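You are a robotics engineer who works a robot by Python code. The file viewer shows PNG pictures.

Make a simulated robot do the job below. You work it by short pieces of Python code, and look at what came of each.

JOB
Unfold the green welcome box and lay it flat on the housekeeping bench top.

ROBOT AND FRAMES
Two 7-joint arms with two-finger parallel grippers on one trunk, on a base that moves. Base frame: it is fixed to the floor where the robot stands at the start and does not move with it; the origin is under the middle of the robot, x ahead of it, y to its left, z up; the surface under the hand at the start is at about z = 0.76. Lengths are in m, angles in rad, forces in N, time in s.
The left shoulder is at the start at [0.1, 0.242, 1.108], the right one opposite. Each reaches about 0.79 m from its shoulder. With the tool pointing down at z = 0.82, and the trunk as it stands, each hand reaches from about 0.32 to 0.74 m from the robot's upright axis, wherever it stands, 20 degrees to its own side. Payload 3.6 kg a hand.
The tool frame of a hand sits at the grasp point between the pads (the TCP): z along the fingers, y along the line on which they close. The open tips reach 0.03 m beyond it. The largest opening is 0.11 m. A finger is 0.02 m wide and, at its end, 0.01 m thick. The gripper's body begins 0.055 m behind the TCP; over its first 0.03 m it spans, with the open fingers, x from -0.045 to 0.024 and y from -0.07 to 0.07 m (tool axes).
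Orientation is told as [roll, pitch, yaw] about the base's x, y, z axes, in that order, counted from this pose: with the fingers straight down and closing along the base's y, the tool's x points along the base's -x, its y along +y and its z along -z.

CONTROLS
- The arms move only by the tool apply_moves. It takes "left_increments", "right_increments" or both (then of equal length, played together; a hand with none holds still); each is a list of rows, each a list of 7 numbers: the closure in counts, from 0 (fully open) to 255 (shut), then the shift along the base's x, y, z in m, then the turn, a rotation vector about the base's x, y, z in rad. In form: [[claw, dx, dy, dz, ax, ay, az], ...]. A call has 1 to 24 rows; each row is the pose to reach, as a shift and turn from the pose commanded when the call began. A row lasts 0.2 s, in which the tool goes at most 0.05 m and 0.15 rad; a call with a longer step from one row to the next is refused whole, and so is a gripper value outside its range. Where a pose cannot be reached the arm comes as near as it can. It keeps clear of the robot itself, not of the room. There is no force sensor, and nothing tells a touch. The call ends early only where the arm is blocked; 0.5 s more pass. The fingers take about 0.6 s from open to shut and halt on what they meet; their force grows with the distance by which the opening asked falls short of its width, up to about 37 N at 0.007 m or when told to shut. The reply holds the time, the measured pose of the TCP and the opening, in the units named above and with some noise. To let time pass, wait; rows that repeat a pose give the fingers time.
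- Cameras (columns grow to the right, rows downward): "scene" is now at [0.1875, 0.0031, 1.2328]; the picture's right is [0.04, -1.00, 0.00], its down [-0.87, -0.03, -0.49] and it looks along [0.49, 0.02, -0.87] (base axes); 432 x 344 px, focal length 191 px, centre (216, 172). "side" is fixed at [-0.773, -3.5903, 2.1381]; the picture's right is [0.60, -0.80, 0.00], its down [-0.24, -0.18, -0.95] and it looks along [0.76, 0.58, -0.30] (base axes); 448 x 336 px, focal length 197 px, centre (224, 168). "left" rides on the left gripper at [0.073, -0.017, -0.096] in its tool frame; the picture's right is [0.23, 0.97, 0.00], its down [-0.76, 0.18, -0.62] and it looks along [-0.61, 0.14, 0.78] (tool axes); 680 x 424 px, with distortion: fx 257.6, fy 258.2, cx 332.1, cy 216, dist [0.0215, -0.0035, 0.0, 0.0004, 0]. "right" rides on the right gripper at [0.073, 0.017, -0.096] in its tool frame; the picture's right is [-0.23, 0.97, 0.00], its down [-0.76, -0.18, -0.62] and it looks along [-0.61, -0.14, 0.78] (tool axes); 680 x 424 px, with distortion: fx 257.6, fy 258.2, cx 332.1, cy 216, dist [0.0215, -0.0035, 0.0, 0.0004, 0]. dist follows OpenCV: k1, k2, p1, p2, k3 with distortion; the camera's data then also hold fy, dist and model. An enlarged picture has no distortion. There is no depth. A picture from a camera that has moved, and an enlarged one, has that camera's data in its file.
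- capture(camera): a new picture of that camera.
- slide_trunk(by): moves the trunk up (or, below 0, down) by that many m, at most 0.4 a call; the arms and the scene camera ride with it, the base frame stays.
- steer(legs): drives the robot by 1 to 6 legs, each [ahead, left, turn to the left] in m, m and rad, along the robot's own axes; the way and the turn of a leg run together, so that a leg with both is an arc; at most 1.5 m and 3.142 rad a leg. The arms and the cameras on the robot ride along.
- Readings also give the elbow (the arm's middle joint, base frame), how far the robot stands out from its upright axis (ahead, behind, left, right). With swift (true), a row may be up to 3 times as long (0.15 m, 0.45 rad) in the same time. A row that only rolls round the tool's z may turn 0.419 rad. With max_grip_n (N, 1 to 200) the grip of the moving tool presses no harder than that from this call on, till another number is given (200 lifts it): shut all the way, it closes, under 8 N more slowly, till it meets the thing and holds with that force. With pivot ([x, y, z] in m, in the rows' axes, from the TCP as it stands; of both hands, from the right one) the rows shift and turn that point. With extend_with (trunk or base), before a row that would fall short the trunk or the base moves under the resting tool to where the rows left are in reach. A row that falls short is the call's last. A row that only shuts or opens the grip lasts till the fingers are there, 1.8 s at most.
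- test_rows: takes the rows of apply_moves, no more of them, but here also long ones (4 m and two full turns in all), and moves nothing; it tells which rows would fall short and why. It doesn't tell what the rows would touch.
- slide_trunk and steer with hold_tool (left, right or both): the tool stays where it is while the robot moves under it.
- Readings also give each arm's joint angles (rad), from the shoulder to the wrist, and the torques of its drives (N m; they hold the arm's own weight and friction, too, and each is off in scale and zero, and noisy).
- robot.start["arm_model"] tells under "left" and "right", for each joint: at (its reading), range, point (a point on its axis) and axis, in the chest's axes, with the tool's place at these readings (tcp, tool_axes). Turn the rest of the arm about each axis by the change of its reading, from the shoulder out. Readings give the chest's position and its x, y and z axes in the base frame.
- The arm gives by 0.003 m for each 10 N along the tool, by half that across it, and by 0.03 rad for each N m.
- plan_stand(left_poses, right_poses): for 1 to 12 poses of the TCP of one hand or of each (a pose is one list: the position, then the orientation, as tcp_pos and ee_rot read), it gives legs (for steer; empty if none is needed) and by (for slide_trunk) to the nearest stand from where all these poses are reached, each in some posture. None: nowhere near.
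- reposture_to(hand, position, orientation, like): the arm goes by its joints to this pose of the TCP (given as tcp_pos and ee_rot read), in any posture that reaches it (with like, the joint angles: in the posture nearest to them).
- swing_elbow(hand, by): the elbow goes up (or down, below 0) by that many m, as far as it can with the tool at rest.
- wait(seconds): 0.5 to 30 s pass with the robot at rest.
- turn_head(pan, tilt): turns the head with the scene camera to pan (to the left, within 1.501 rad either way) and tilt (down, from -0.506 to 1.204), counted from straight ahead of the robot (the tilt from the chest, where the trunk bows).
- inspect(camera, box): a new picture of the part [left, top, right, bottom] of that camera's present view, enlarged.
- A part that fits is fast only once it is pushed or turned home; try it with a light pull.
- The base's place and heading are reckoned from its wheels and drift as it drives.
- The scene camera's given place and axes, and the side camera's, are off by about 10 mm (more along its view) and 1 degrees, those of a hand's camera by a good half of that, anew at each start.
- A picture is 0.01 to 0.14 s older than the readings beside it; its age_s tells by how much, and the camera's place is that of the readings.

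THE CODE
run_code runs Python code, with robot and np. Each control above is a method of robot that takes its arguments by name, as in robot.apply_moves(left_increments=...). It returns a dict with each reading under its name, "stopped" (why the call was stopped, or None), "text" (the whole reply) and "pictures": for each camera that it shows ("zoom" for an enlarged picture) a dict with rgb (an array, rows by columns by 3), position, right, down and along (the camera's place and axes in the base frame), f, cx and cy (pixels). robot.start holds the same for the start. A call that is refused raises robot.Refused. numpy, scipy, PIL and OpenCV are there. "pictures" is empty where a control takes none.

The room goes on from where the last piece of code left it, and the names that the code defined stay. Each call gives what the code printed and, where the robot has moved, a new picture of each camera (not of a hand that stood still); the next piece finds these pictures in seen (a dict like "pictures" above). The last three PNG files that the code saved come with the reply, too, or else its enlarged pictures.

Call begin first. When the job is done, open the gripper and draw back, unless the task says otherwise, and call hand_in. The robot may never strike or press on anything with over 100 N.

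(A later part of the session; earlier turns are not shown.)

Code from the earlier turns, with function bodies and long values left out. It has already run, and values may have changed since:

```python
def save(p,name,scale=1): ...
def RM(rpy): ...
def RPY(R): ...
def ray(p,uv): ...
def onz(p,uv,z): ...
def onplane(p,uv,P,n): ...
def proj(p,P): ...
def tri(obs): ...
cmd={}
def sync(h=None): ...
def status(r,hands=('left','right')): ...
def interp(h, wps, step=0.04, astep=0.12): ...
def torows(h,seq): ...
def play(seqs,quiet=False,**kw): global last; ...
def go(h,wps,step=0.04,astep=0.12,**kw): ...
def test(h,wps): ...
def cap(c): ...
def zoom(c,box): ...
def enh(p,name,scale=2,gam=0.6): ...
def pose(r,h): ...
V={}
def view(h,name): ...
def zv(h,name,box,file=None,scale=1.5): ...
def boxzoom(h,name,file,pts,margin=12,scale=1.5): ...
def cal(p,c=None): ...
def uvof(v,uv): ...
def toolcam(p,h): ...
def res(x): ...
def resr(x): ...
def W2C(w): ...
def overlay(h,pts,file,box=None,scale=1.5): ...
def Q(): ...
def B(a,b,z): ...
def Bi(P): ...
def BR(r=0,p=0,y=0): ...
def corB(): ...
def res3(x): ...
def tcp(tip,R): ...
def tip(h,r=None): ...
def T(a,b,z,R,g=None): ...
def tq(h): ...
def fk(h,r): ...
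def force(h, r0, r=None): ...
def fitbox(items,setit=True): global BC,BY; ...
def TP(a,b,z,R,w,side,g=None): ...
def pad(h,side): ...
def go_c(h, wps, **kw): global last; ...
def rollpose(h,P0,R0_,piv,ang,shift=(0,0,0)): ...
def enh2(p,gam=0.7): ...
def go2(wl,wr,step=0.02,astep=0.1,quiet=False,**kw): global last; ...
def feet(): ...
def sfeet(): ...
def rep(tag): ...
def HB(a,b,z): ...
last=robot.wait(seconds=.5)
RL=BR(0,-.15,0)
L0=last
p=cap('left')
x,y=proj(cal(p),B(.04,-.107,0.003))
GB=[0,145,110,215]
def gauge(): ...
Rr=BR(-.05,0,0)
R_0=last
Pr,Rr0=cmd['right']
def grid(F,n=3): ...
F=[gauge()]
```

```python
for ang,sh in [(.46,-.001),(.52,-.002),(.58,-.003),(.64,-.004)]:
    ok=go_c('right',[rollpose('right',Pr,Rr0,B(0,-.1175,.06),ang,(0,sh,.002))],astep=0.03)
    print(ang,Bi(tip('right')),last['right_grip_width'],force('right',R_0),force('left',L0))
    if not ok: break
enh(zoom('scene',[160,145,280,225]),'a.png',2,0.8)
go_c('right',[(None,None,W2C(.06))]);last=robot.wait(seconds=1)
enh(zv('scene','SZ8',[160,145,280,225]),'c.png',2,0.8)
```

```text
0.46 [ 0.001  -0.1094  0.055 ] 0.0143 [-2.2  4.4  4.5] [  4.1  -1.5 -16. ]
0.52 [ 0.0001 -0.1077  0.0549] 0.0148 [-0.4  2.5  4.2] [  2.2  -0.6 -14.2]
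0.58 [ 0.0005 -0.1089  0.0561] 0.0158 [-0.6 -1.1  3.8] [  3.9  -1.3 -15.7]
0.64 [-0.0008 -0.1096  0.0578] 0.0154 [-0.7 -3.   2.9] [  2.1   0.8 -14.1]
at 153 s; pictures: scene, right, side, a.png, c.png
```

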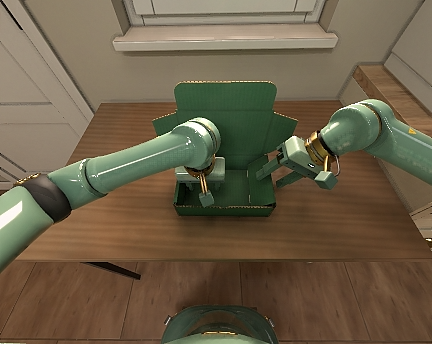

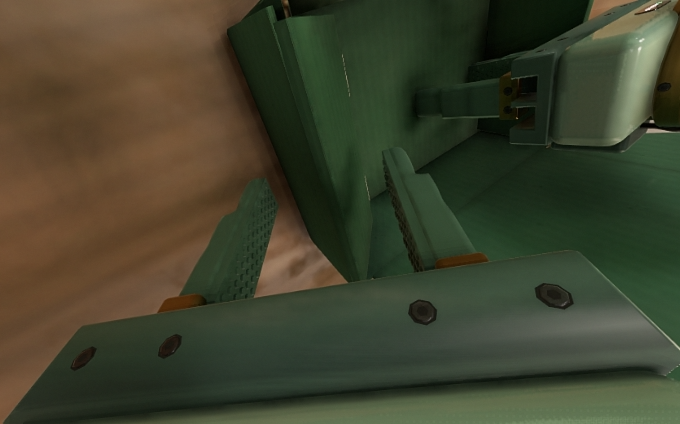

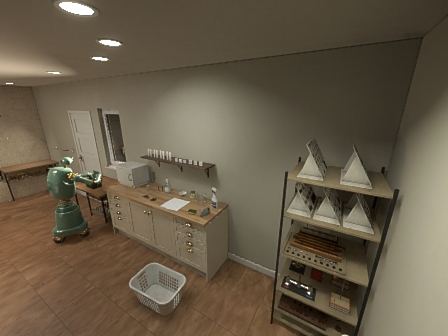

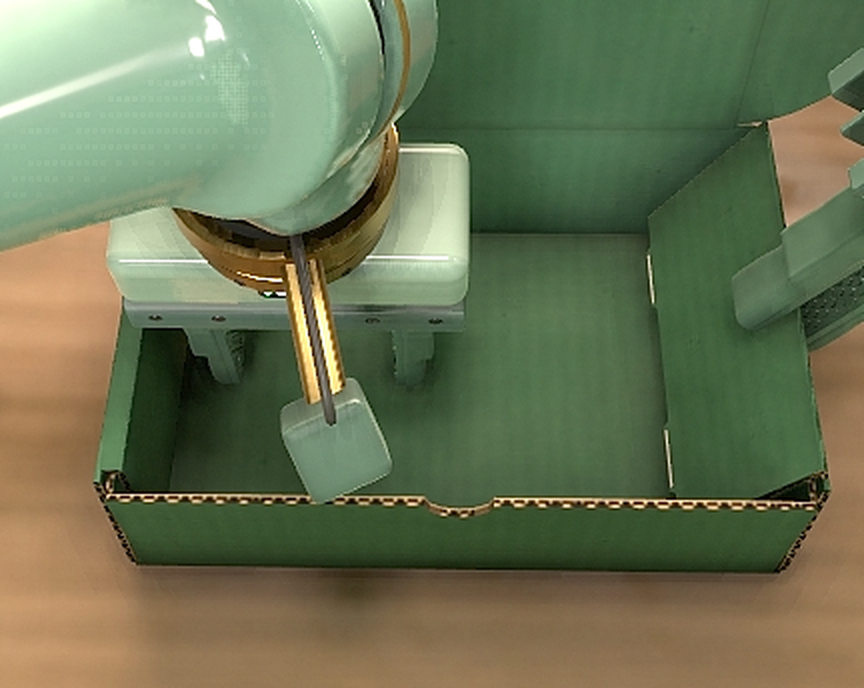

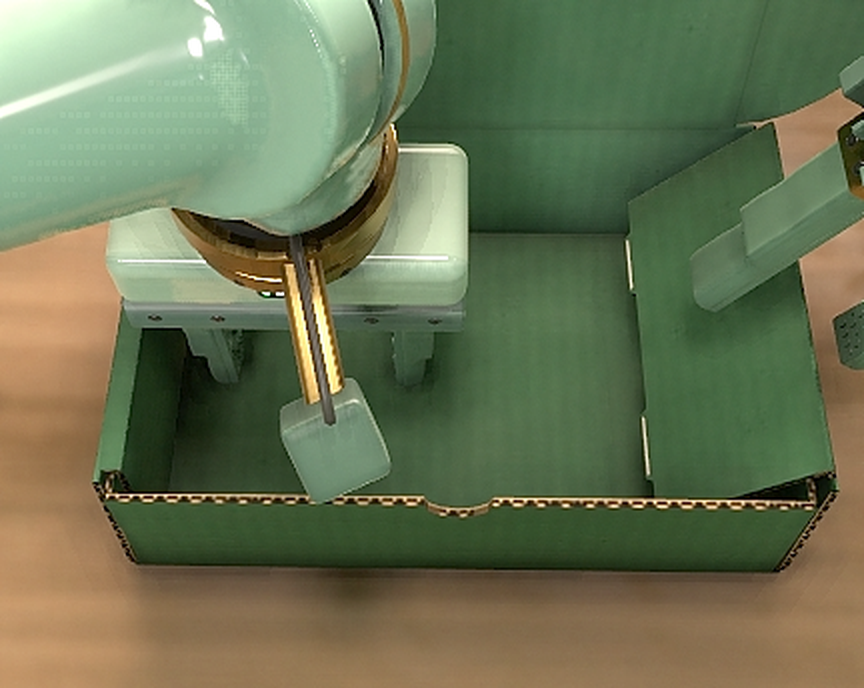

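```python
fitbox([('SZ8',2,[('B',(778,572)),('D',(136,563)),('C',(93,484))])])
c=cal(V['SZ8'])
print(Bi(onplane(c,np.array((628,203))/2,B(.0705,0,0),Q()[:,0])),Bi(onplane(c,np.array((773,124))/2,B(.0705,0,0),Q()[:,0])))
P,R=cmd['right']
go('right',[(P-0.04*R[:,2],R),T(0,-.15,.14,BR(.3,0,0))],step=0.02,quiet=True)
go('left',[T(.01,.055,.02,RL),T(0,.06,.11,RL),T(0,.17,.14,BR(-.2,0,0),W2C(.03))],step=0.03,quiet=True)
sync()
RRh=BR(0.05,-.15,0)
go('right',[T(0,-.06,.13,RRh,255),T(.0,-.033,.11,RRh),T(.01,-.033,.012,RRh)],step=0.025)
```

```text
box [0.4338 0.2333 0.0857] [ 0.2 -0.  -0.5  0.3  0.3 -0.3]
[ 0.0705 -0.0695  0.0294] [ 0.0705 -0.1175  0.0793]
t=160.3 stopped=None
 right pos [0.4415 0.2017 0.8039] rpy [ 0.051 -0.152  0.082] w 0.0000 err [-0.0007  0.0024  0.0013]
at 160 s; pictures: scene, right, left, side
```

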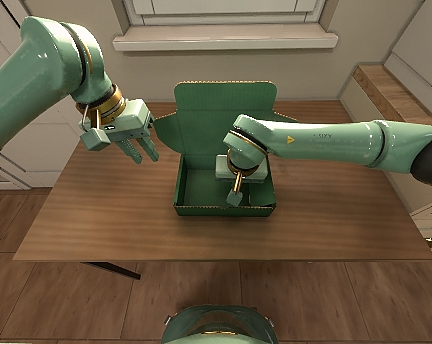

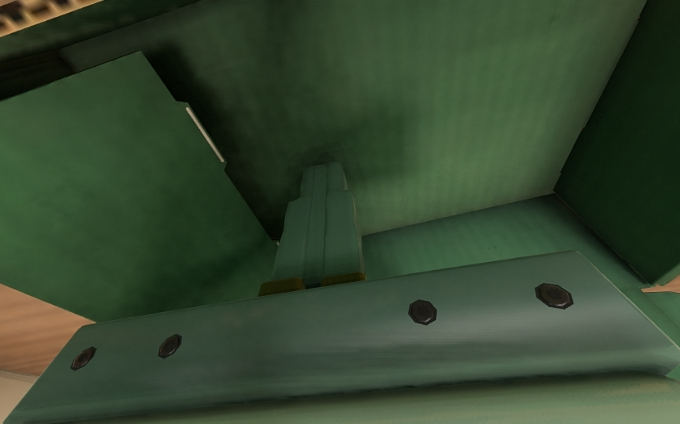

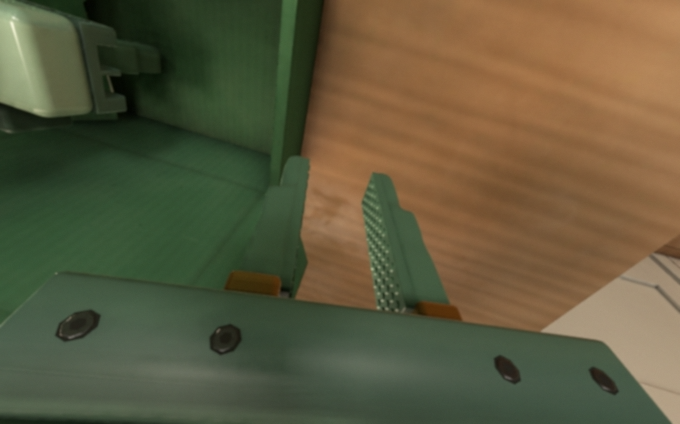

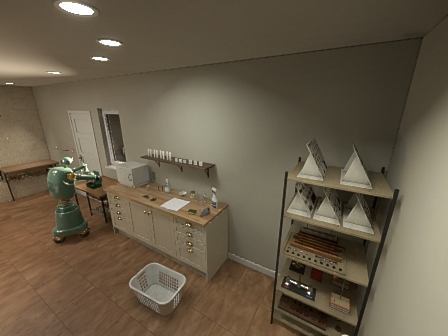

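```python
RRh=BR(0.0,-.1,0)
go('right',[T(.01,-.043,.008,RRh)],step=0.01,quiet=True);R_0=last
go_c('right',[T(.01,-.043,-.0045,RRh)]);print(force('right',R_0),Bi(tip('right')))
p=cap('right');p['hand']='right';x,y=proj(cal(p),B(.05,.107,0.003));print(x,y)
GB=[x-56,y-35,x+56,y+35]
def gauge(): return enh2(zoom('right',GB),0.5)[:,160:520]
F=[gauge()]
Rl=BR(.04,0,0)
go('left',[T(0,.1125,.11,Rl),T(0,.1125,.05,Rl)],step=0.02);L0=last
go_c('left',[(None,None,255)]);F.append(gauge())
Pl,Rl0=cmd['left']
for ang in [.05,.10,.15,.2,.24,.28,.32]:
    ok=go_c('left',[rollpose('left',Pl,Rl0,B(0,.1175,.06),-ang,(0,0,.002))]);F.append(gauge())
    print(ang,Bi(tip('left')),last['left_grip_width'],force('left',L0),force('right',R_0))
    if not ok: break
save(grid(F),'a.png',1.0)
```

```text
[  0.9   2.2 -17.4] [ 0.0097 -0.0423  0.0024]
608.8038650808121 178.81249412565245
t=163.8 stopped=None
 left pos [0.4237 0.3435 0.84  ] rpy [0.043 0.003 0.087] w 0.0299 err [-0.0006 -0.0006 -0.001 ]
0.05 [-0.0003  0.1131  0.0501] 0.0085 [-2.5 -0.4  5.5] [  1.3   1.8 -14.3]
0.1 [0.0017 0.1121 0.0513] 0.0086 [-2.9 -0.3  7.7] [  1.4   1.8 -14.1]
0.15 [0.0005 0.1117 0.0508] 0.0098 [-2.6 -1.6  7.4] [  0.9   3.  -14.9]
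0.2 [-0.0004  0.1108  0.05  ] 0.0105 [-3.  -1.7  9.2] [  1.5   2.4 -15.4]
0.24 [-0.      0.1106  0.0513] 0.011 [-2.1  0.2  9. ] [  1.    1.2 -15. ]
0.28 [0.0004 0.111  0.0517] 0.0121 [-3.6 -2.1  8.8] [  1.1   1.3 -14.2]
0.32 [-0.0003  0.1112  0.0517] 0.0129 [-6.  -0.3  9.5] [  1.6   1.6 -14.7]
at 168 s; pictures: scene, right, left, side, a.png
```

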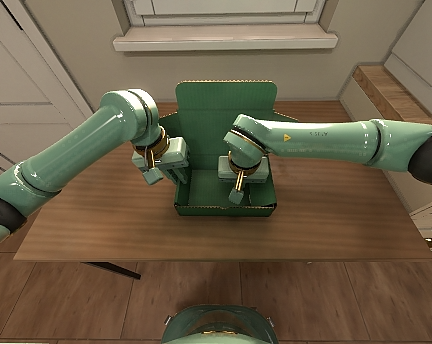

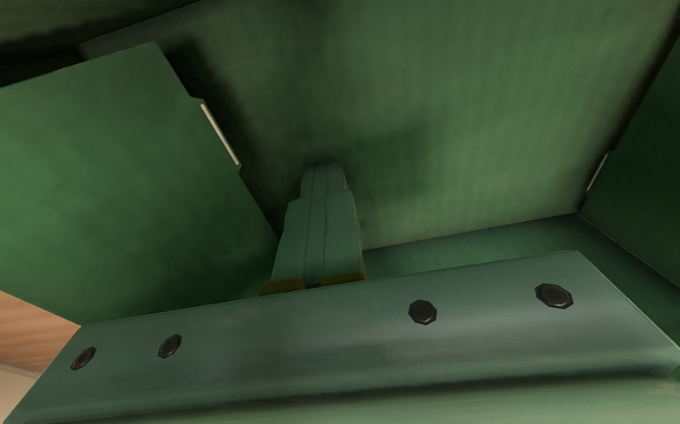

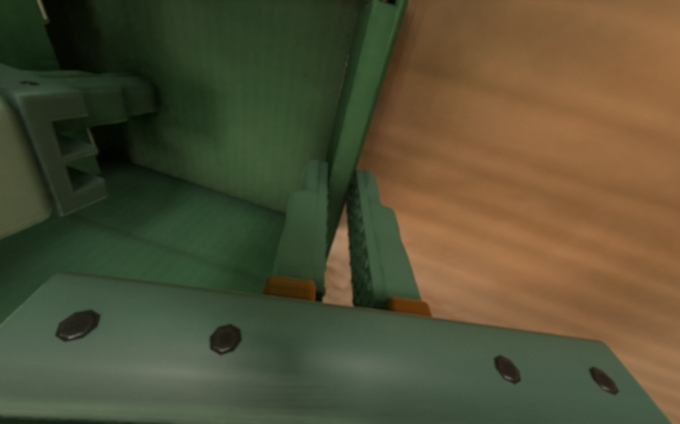

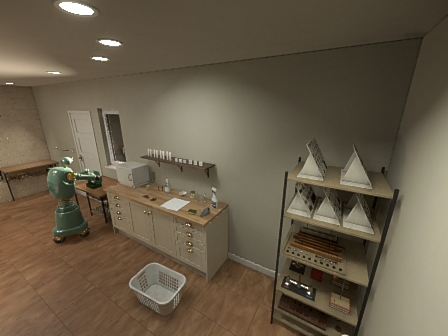

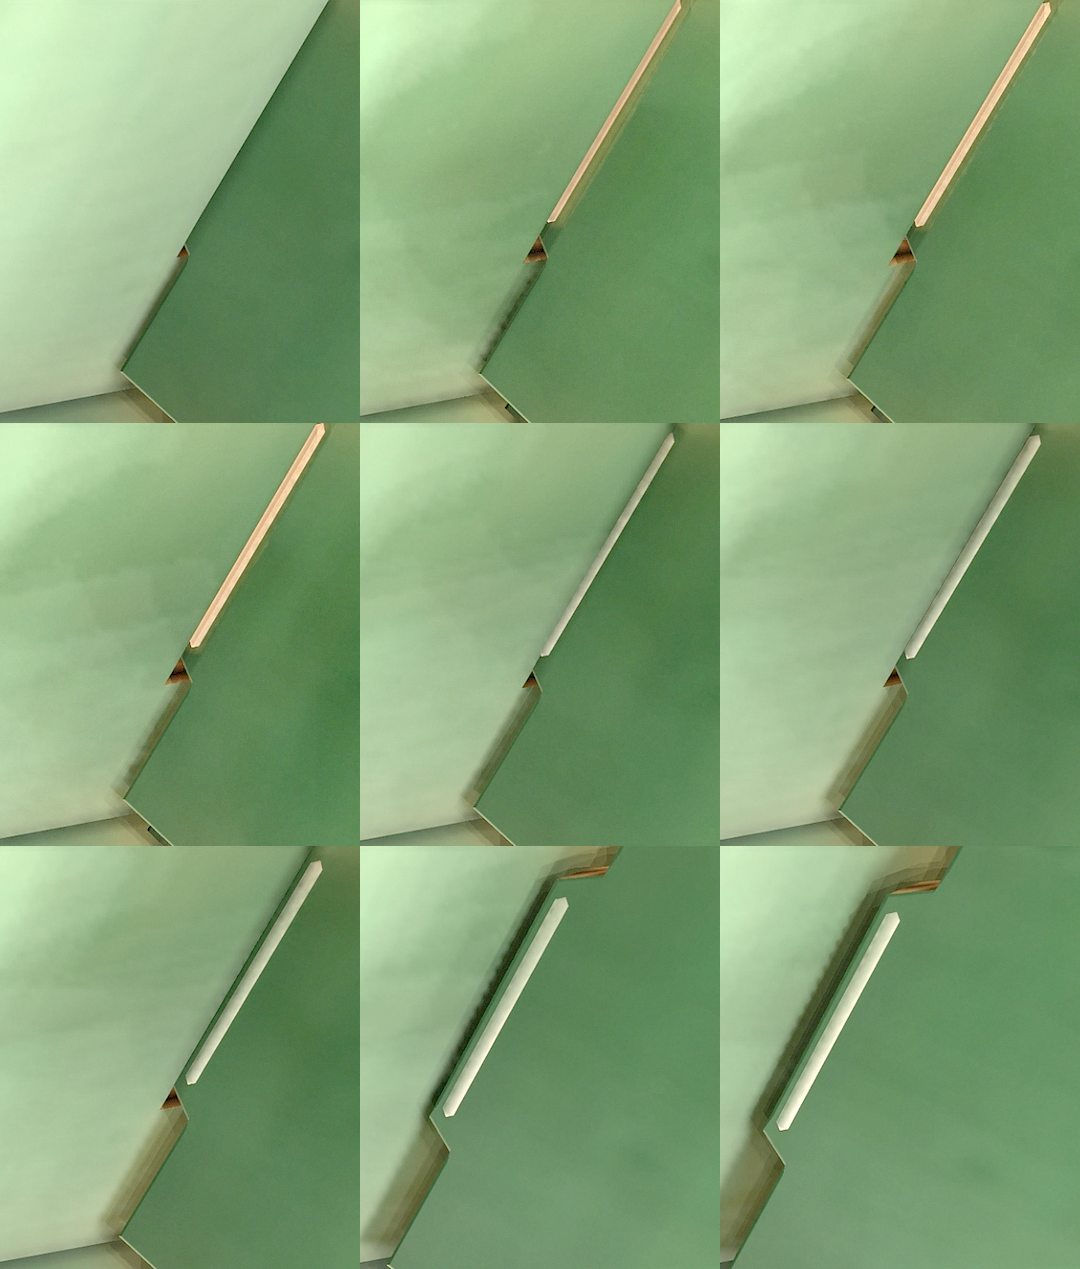

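```python
for ang,sh in [(.38,0),(.46,.001),(.52,.002),(.58,.003),(.64,.0035),(.72,.004)]:
    ok=go_c('left',[rollpose('left',Pl,Rl0,B(0,.1175,.06),-ang,(0,sh,.002))],astep=0.03)
    print(ang,Bi(tip('left')),last['left_grip_width'],force('left',L0),force('right',R_0))
    if not ok: break
go_c('left',[(None,None,W2C(.06))]);last=robot.wait(seconds=.5)
P,R=cmd['left']
go('left',[(P-0.04*R[:,2],R)],step=0.02,quiet=True)
enh(zv('scene','SZ9',[160,145,280,225]),'c.png',2,0.8)
```

```text
0.38 [0.0007 0.1101 0.0538] 0.0135 [-2.8 -4.4  7.5] [  1.6   2.3 -16.7]
0.46 [-0.0004  0.1091  0.053 ] 0.0146 [-5.3 -2.7  9.1] [  1.4   2.2 -15. ]
0.52 [-0.0007  0.1109  0.0542] 0.0157 [-4.7 -0.4  8.1] [  1.7   1.5 -15.3]
0.58 [-0.0006  0.11    0.0535] 0.0163 [-3.7  1.3  6.4] [  1.   -0.2 -14.7]
0.64 [0.0008 0.1103 0.0557] 0.016 [-3.6  0.7  6.9] [  0.7  -0.4 -13.8]
0.72 [-0.      0.1115  0.057 ] 0.0168 [-5.8  1.   4.6] [  0.5  -0.1 -14.1]
at 176 s; pictures: scene, left, side, c.png
```

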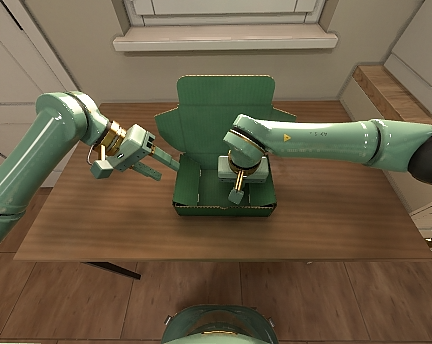

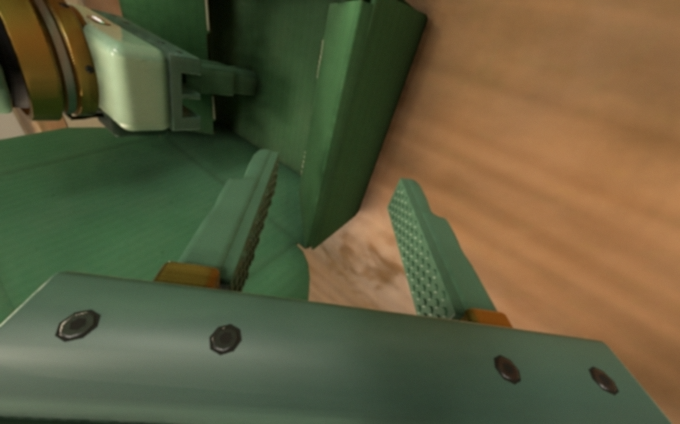

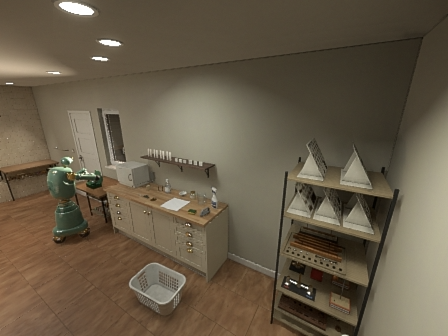

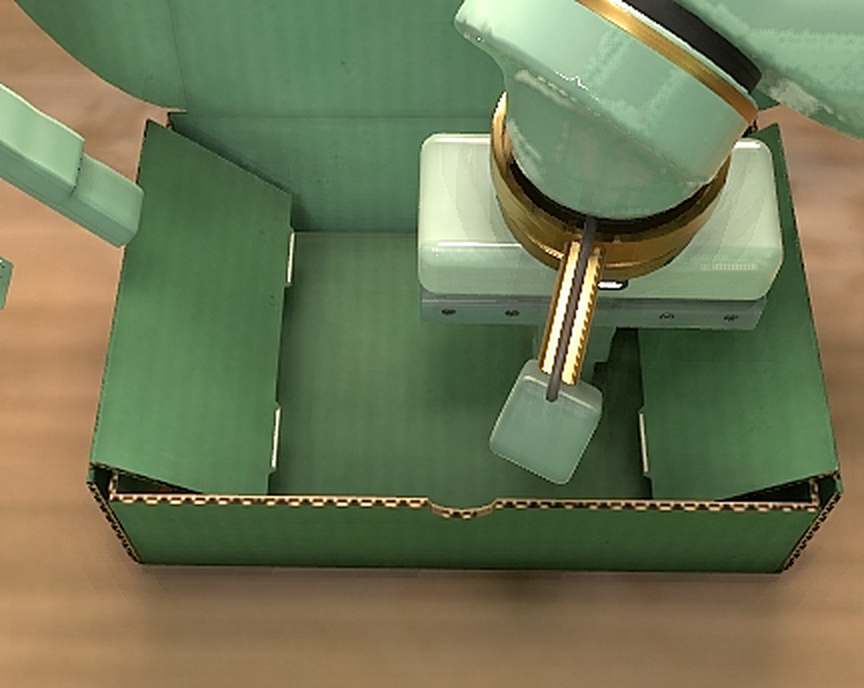

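```python
c=cal(V['SZ9']);A_=Q()[:,0]
def ona(c,uv,a,s=2): return Bi(onplane(c,np.array(uv)/s,B(a,0,0),A_))
print(ona(c,(148,120),.0705),ona(c,(291,194),.0705),ona(c,(92,462),-.0705),ona(c,(838,472),-.0705))
go('right',[T(.01,-.043,.02,RRh),T(0.0,-.03,.11,RRh),T(0,-.04,.135,BR(.7,0,0))],step=0.025,quiet=True)
sync()
Rc=BR(-.6,0,0)
go('left',[T(0,.135,.11,Rc,255),T(0,.1215,.088,Rc)],step=0.02)
enh(zv('scene','SZ10',[160,145,280,225]),'c.png',2,0.8)
```

```text
[0.0705 0.1182 0.0784] [0.0705 0.0674 0.0332] [-0.0705  0.1188  0.074 ] [-0.0705 -0.1204  0.0753]
t=180.0 stopped=None
 left pos [0.423  0.3713 0.8737] rpy [-0.605  0.004  0.084] w 0.0001 err [ 0.0011 -0.0005  0.0001]
at 180 s; pictures: scene, right, left, side, c.png
```

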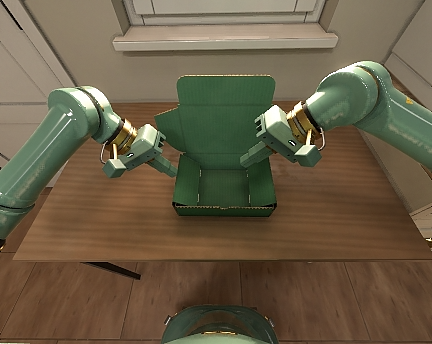

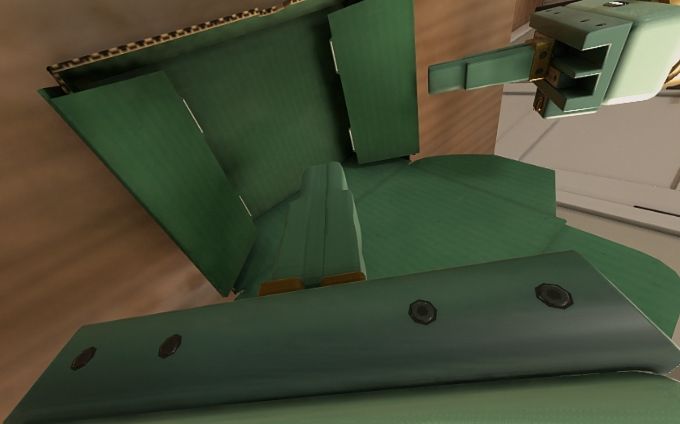

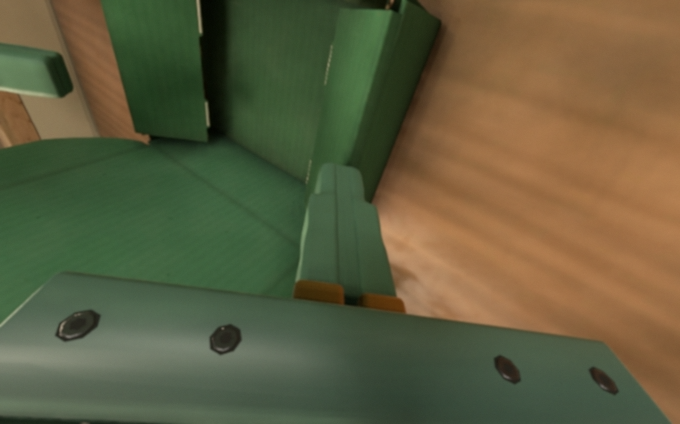

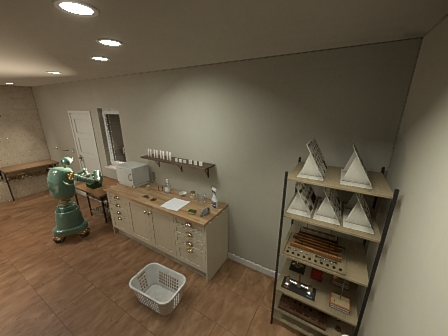

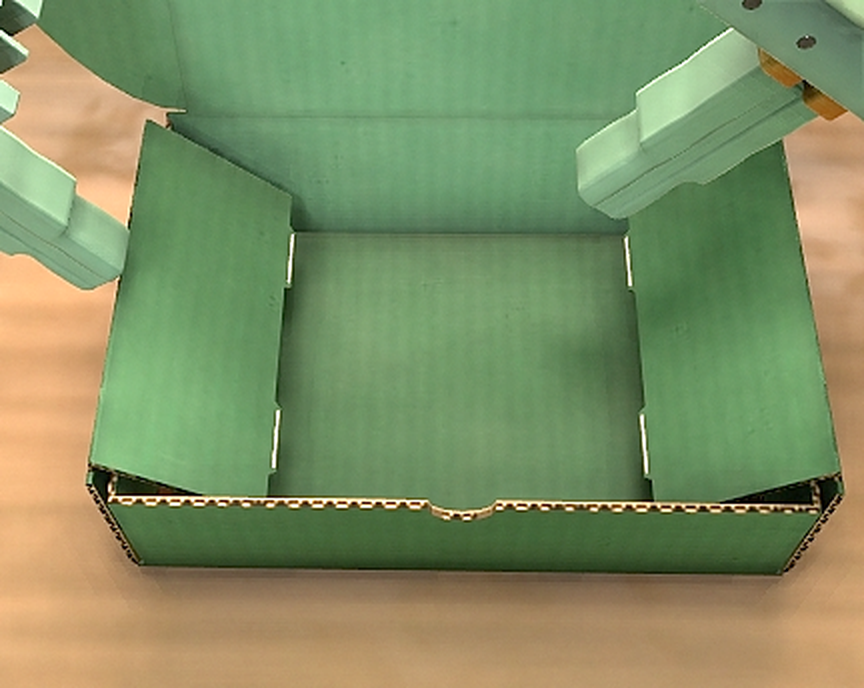

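```python
def touch(h,mk,zs,fmax,comp=2):
    r0=last
    for z in zs:
        ok=go_c(h,[mk(z)]);f=force(h,r0);print(h,round(z,4),Bi(tip(h)),f)
        if not ok or abs(f[comp])>fmax: break
    return z,r0
go('left',[T(0,.120,.084,Rc)],quiet=True)
zc,L0=touch('left',lambda z:T(0,.120,z,Rc),np.arange(.082,.068,-.0015),4.5)
def lifter(s,H,L,psi,rho,pre,d=0.012,a=0.0):
    # s=+1: left panel. returns tool pose with the finger's upper face on the panel's free edge
    E=np.array([H[0]-L*np.sin(psi),H[1]-L*np.cos(psi)])
    n=np.array([np.cos(rho),np.sin(rho)]);ax=np.array([np.sin(rho),-np.cos(rho)])
    t=E+d*ax+(pre-0.0105)*n
    return T(a,s*t[0],t[1],BR(s*rho,0,0))
H=(.1175,.0755);Lp=.067;ps0=np.radians(49)
go('right',[lifter(1,H,Lp,ps0,.7,-.007,-.06),lifter(1,H,Lp,ps0,.7,-.007,.012)],step=0.02);R_0=last
```

```text
left 0.082 [-0.0013  0.1196  0.0827] [ 0.8 -0.9 -1. ]
left 0.0805 [-0.0007  0.12    0.0805] [ 0.6 -0.8 -0.6]
left 0.079 [-0.001   0.1193  0.0782] [ 0.4 -0.4 -0.2]
left 0.0775 [-0.0005  0.1211  0.0776] [ 0.5 -0.4 -0.1]
left 0.076 [-0.0017  0.1217  0.0762] [ 0.6 -1.  -1. ]
left 0.0745 [-0.002   0.1217  0.0761] [ 0.4 -0.4 -1.1]
left 0.073 [-0.0007  0.1213  0.0749] [ 1.8 -2.1 -6.3]
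t=187.1 stopped=None
 right pos [0.4297 0.2728 0.7936] rpy [0.699 0.002 0.091] w 0.0000 err [-0.0006 -0.0016 -0.0012]
at 187 s; pictures: scene, right, left, side
```

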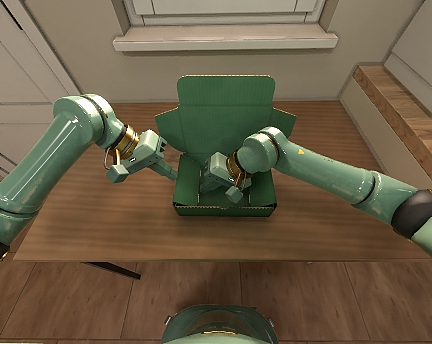

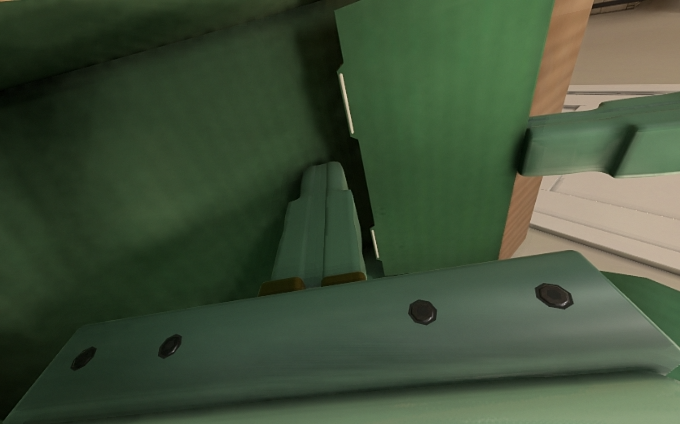

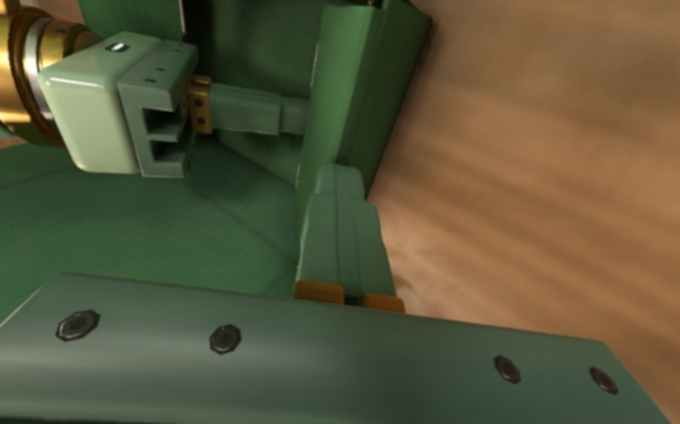

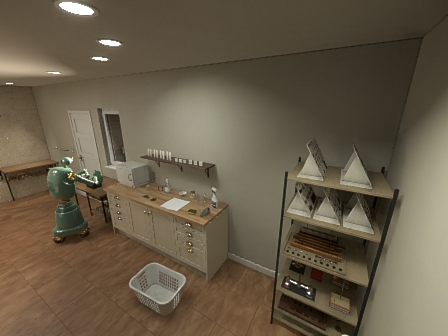

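```python
for psd,rho,pre in [(49,.72,-.002),(50,.74,.001),(54,.77,.002),(59,.8,.002),(65,.85,.002),(72,.9,.002),(80,.9,.002)]:
    ok=go_c('right',[lifter(1,H,Lp,np.radians(psd),rho,pre)]);f=force('right',R_0)
    print(psd,Bi(tip('right')),f,force('left',L0))
    if not ok or np.linalg.norm(f)>14: break
```

```text
49 [-0.0005  0.0658  0.0121] [-0.5 -0.7  0.2] [-0.2 -1.3 -3.9]
50 [-0.0011  0.0663  0.0155] [-0.1 -0.  -0. ] [-0.4 -1.2 -3.6]
54 [-0.0008  0.0639  0.02  ] [-0.6  0.2  1.3] [-0.5 -0.9 -3.4]
59 [0.0004 0.0621 0.0259] [-1.3 -0.4  2.1] [-0.8 -1.2 -3. ]
65 [-0.0014  0.0596  0.032 ] [-0.6  3.   4.4] [-1.3 -3.  -2.5]
72 [-0.0009  0.0567  0.0376] [-0.6  3.2  3.8] [ 0.2 -5.7 -5. ]
80 [0.0005 0.0533 0.0475] [-1.7  4.4  4.5] [-0.6 -6.  -3.1]
at 193 s; pictures: scene, right, side
```

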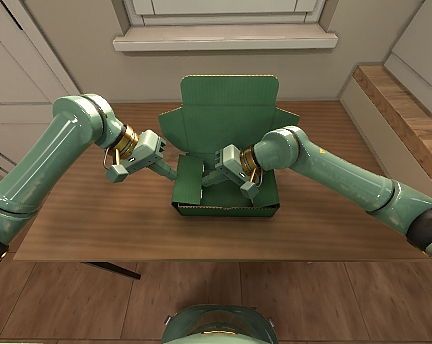

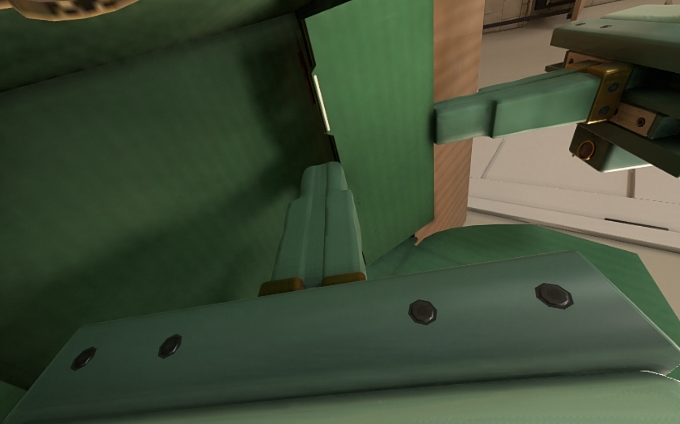

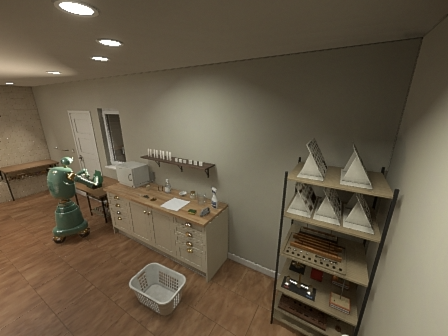

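```python
enh(zv('scene','SZ11',[160,145,290,225]),'c.png',2.2,0.8)
save(cap('left'),'a.png',1.3)
```

```text
at 193 s; pictures: c.png, a.png
```

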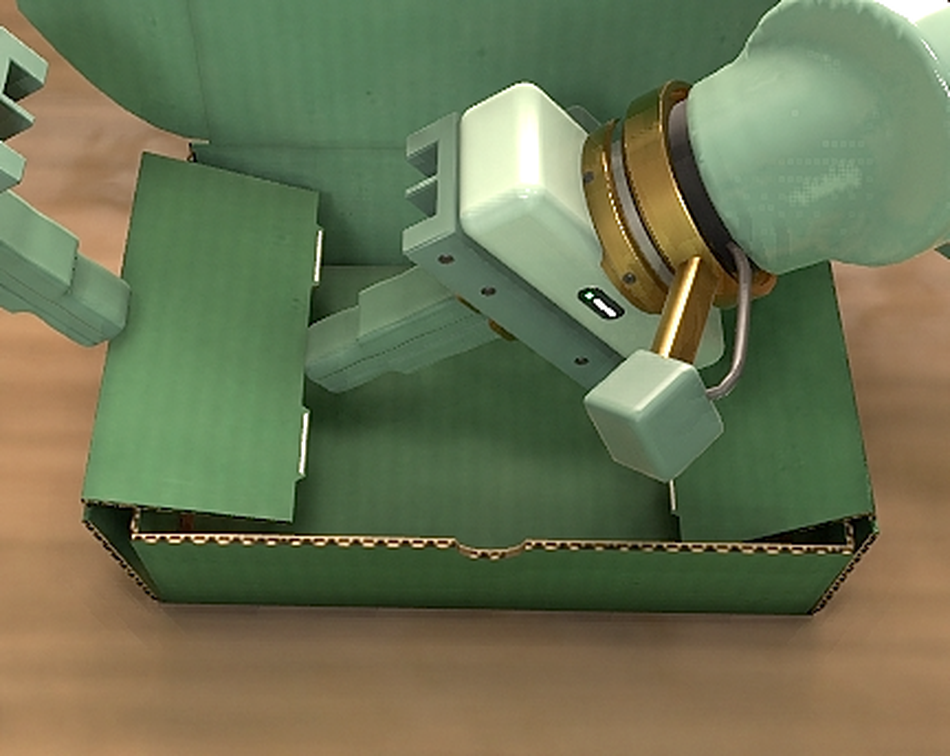

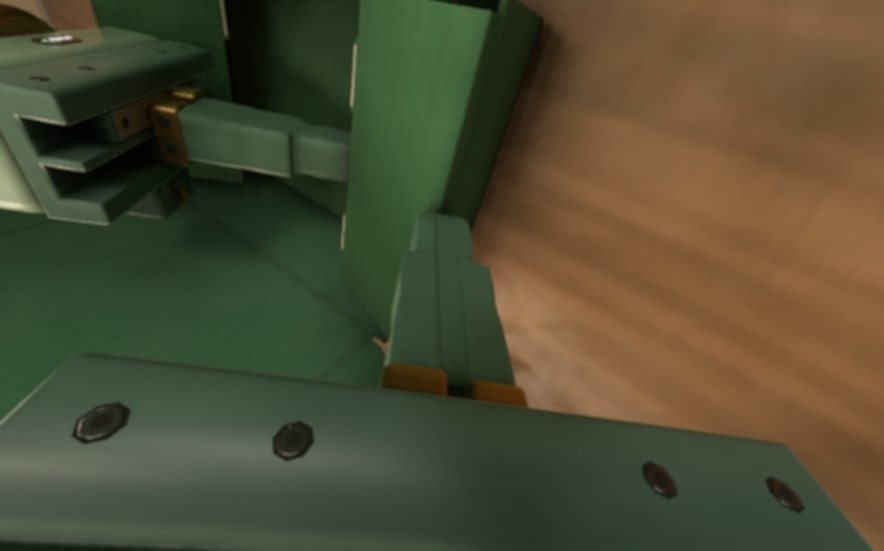

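```python
for psd,rho,pre,d in [(88,.9,.002,.013),(96,.9,.002,.014),(104,.9,.002,.015),(112,.9,.002,.016),(120,.9,.002,.017)]:
    ok=go_c('right',[lifter(1,H,Lp,np.radians(psd),rho,pre,d)]);f=force('right',R_0)
    print(psd,Bi(tip('right')),f,force('left',L0))
    if not ok or np.linalg.norm(f)>14: break
enh(zv('scene','SZ11',[150,135,290,225]),'c.png',2.2,0.8)
```

```text
88 [-0.0005  0.0524  0.0564] [-1.   6.   1.6] [-1.2 -5.7 -2.2]
96 [-0.0011  0.0562  0.0669] [-0.2  0.5  0.8] [ 0.4 -2.3 -1.9]
104 [-0.0019  0.0588  0.0746] [-0.9 -1.1  1.4] [ 0.1 -0.8 -1.3]
112 [0.0003 0.0631 0.0829] [-0.9 -2.   1.6] [ 0.2 -0.7 -1.4]
120 [-0.0005  0.0669  0.0925] [-0.3 -2.2  1.4] [ 0.2 -0.9 -1.4]
at 198 s; pictures: scene, right, side, c.png
```

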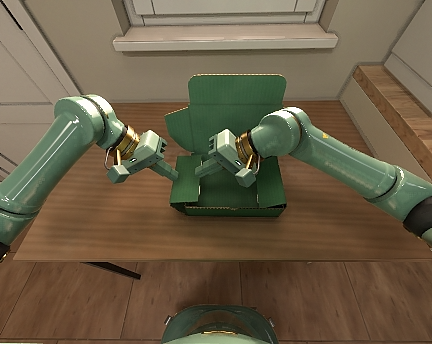

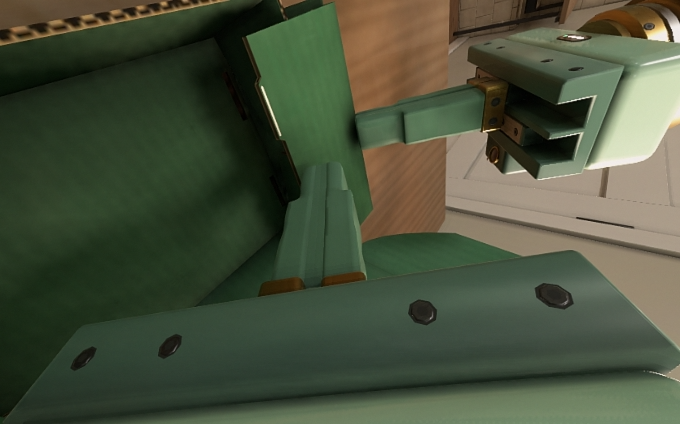

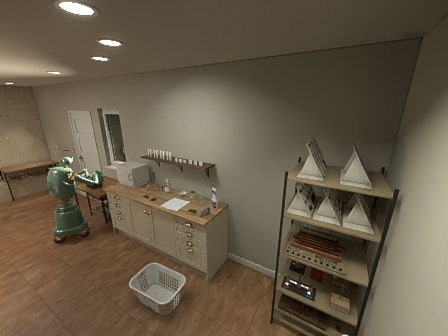

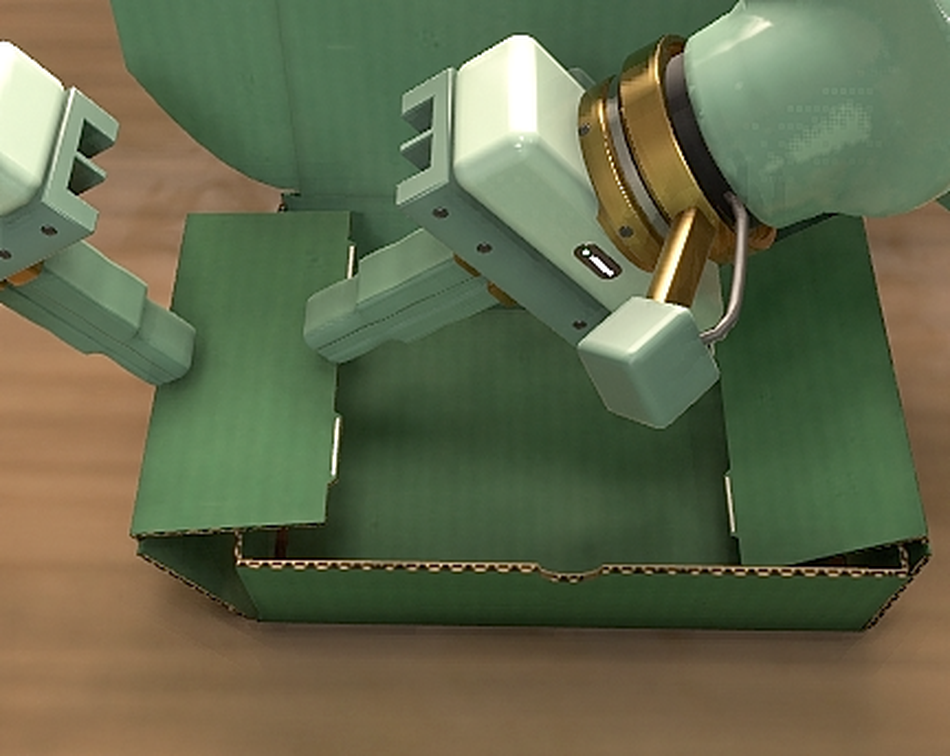

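```python
P,R=cmd['right']
go('right',[(P-0.05*R[:,2],R),T(0,-.06,.17,BR(.7,0,0))],step=0.03,quiet=True)
go('left',[T(0,.124,.085,Rc),T(0,.17,.14,Rc)],step=0.02,quiet=True);sync()
enh(zv('scene','SZ12',[150,135,290,225]),'c.png',2.2,0.8)
```

```text
at 201 s; pictures: scene, right, left, side, c.png
```

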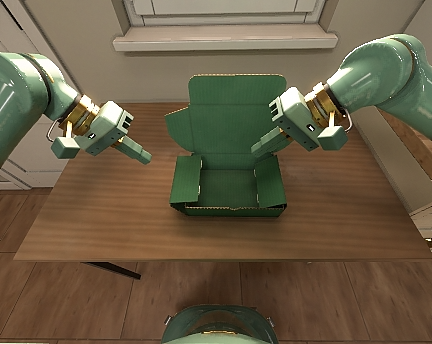

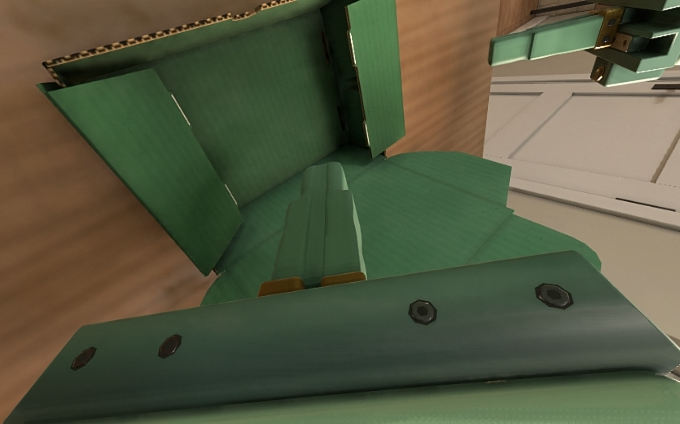

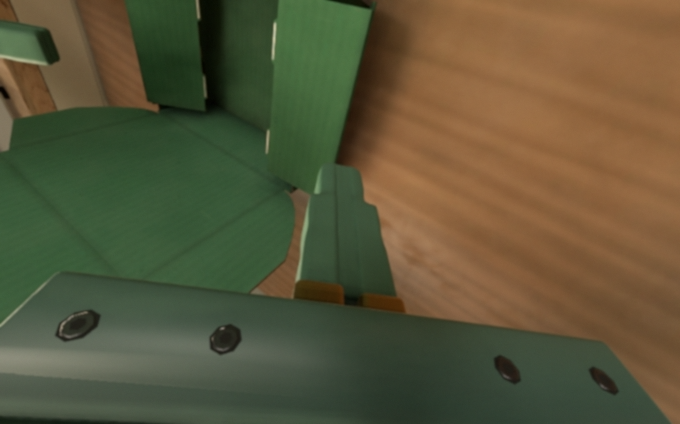

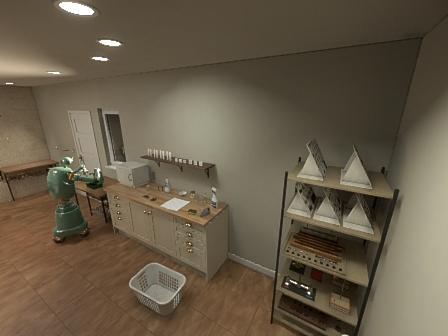

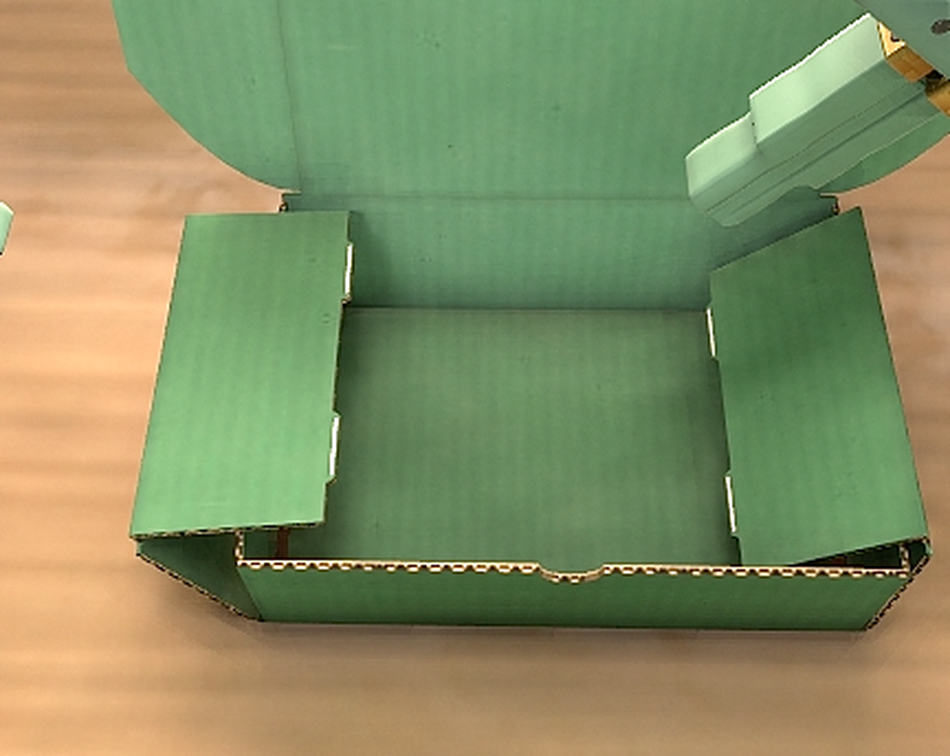

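```python
fitbox([('SZ12',2.2,[('B',(868,629)),('D',(252,620))])])
c=cal(V['SZ12'])
for uv,a in [((186,214),.0705),((349,211),.0705),((131,536),-.0705),((323,523),-.0705),((862,207),.0705),((711,270),.0705)]: print(uv,ona(c,uv,a,2.2))
Rh=BR(-.04,-.08,0)
go('right',[TP(0.0,-.043,.14,Rh,.11,1,0),TP(0.0,-.043,.012,Rh,.11,1)],step=0.03)
sync('right');go('right',[TP(0.0,-.043,.007,Rh,.11,1)],quiet=True);R_0=last
go_c('right',[TP(0.0,-.043,-.002,Rh,.11,1)]);print(force('right',R_0),pad('right',1))
Rl=BR(.55,0,0)
test('left',[TP(0,.06,.14,Rl,.11,-1),TP(0,.07,.06,Rl,.11,-1),TP(0,.12,.12,Rl,.11,-1),TP(0,.24,.03,BR(),.11,-1)])
```

```text
box [0.4361 0.2094 0.0818] [-0.7  0.1  0.7  0.1]
(186, 214) [0.0699 0.1525 0.0704]
(349, 211) [0.0702 0.0857 0.0734]
(131, 536) [-0.0711  0.1526  0.0644]
(323, 523) [-0.0708  0.0843  0.0769]
(862, 207) [ 0.071  -0.1191  0.0791]
(711, 270) [ 0.0708 -0.0658  0.037 ]
t=204.2 stopped=None
 right pos [0.4422 0.113  0.8049] rpy [-0.04  -0.081  0.085] w 0.1098 err [ 0.0008  0.0002 -0.0002]
[ 0.6  0.9 -8.8] [-0.0003 -0.0433  0.0028]
every row is in reach
at 206 s; pictures: scene, right, side
```

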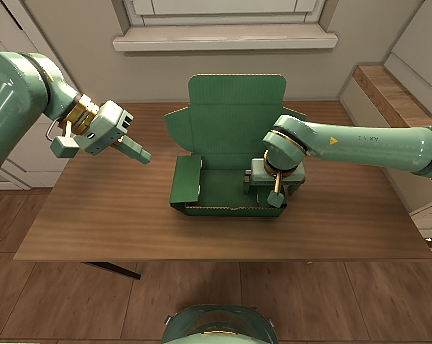

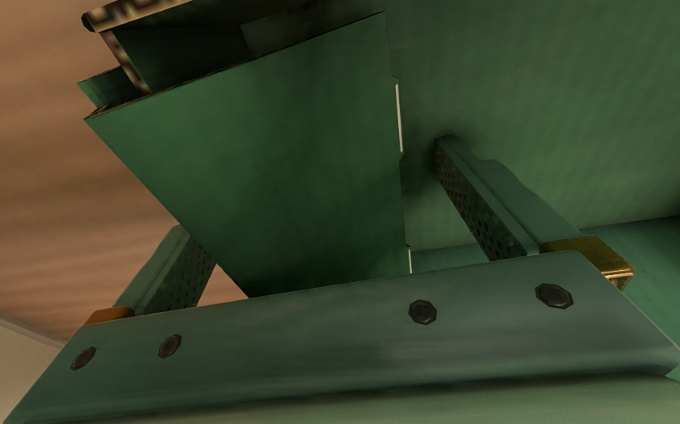

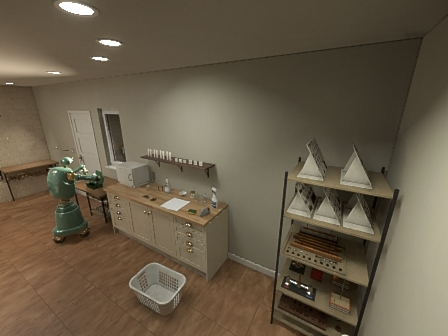

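```python
def padlift(s,E,rho,pre,d,a=0.0,w=.11,g=None):
    n=np.array([np.cos(rho),np.sin(rho)]);ax=np.array([np.sin(rho),-np.cos(rho)])
    t=np.array(E)+d*ax+pre*n
    return TP(a,s*t[0],t[1],BR(s*rho,0,0),w,-s,g)
def arc(H,L,psd): p=np.radians(psd);return (H[0]-L*np.sin(p),H[1]-L*np.cos(p))
H=(.1525,.067);Lp=.068
go('left',[T(0,.15,.19,BR(0,0,0),0),padlift(1,arc(H,Lp,97),.55,-.01,-.04),padlift(1,arc(H,Lp,97),.55,-.009,.024)],step=0.03);L0=last
for psd in [97,105,115,125,135]:
    ok=go_c('left',[padlift(1,arc(H,Lp,psd),.55,.002,.024)],step=.006);f=force('left',L0)
    print(psd,pad('left',-1),f,force('right',R_0))
    if not ok or np.linalg.norm(f)>14: break
enh(zoom('scene',[140,125,290,225]),'c.png',2.2,0.8)
```

```text
t=208.7 stopped=None
 left pos [0.425  0.3295 0.8656] rpy [0.549 0.001 0.085] w 0.1098 err [-0.0013 -0.0001  0.0003]
97 [-0.0015  0.0984  0.0581] [-0.1  0.7 -0.1] [ 0.5  0.1 -7.5]
105 [-0.0008  0.1002  0.0662] [ 0.2  0.5 -0.4] [ 0.6 -0.2 -7.3]
115 [-0.0006  0.1057  0.0777] [ 0.7  0.5 -1.3] [ 0.3 -0.  -7.5]
125 [-0.0002  0.1117  0.0863] [ 0.1  0.6 -0. ] [ 0.4 -0.1 -7.3]
135 [-0.0006  0.1189  0.0974] [ 0.5  1.1 -0.9] [ 0.5 -0.1 -7.8]
at 213 s; pictures: scene, left, side, c.png
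```

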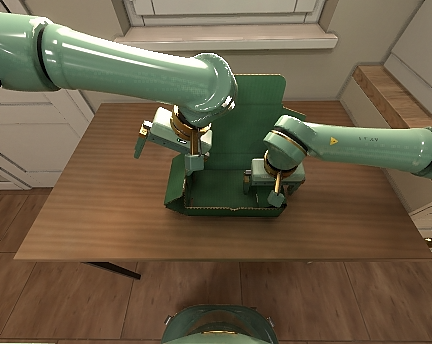

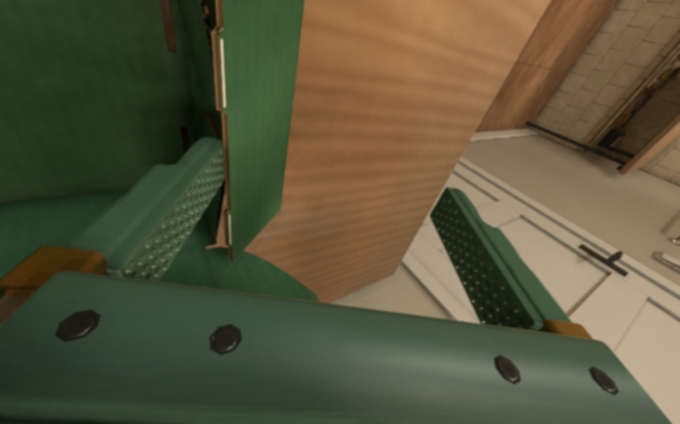

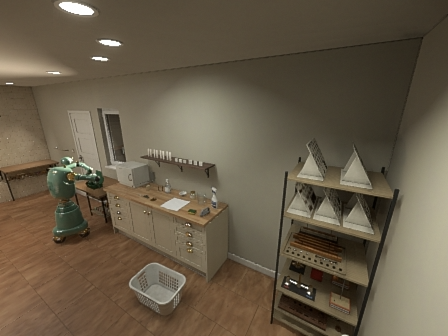

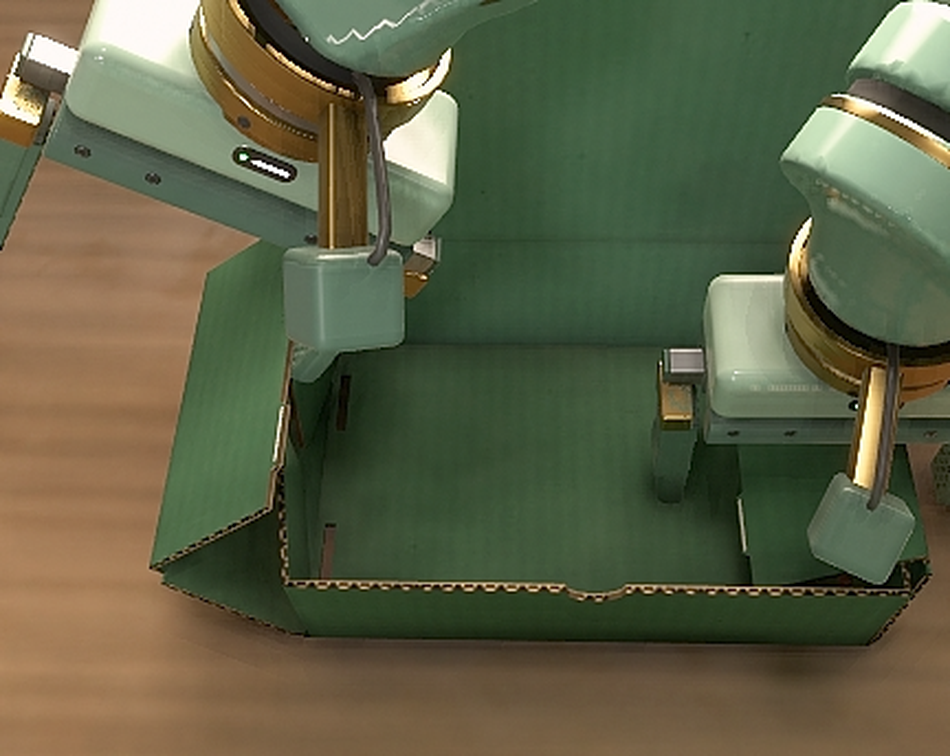

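```python
c=cal(zv('scene','tmp',[140,125,290,225]))
print('hinge',ona(c,(150,567),-.0705,2.2),ona(c,(207,272),.0705,2.2),'edge',ona(c,(270,508),-.0705,2.2),'wall top',ona(c,(162,582),-.0755,2.2))
p=cap('left');p['hand']='left';cl=cal(p)
print('edge back',ona(cl,(232,260),.0705,1),'hinge back',ona(cl,(280,210),.0705,1))
enh(zoom('left',[150,0,400,280]),'a.png',1.5,.7)
```

```text
hinge [-0.0712  0.1682  0.0549] [0.0698 0.1677 0.0597] edge [-0.071   0.1146  0.1041] wall top [-0.0761  0.1633  0.0525]
edge back [0.07   0.1177 0.1004] hinge back [0.0698 0.1666 0.0614]
at 213 s; pictures: a.png
```

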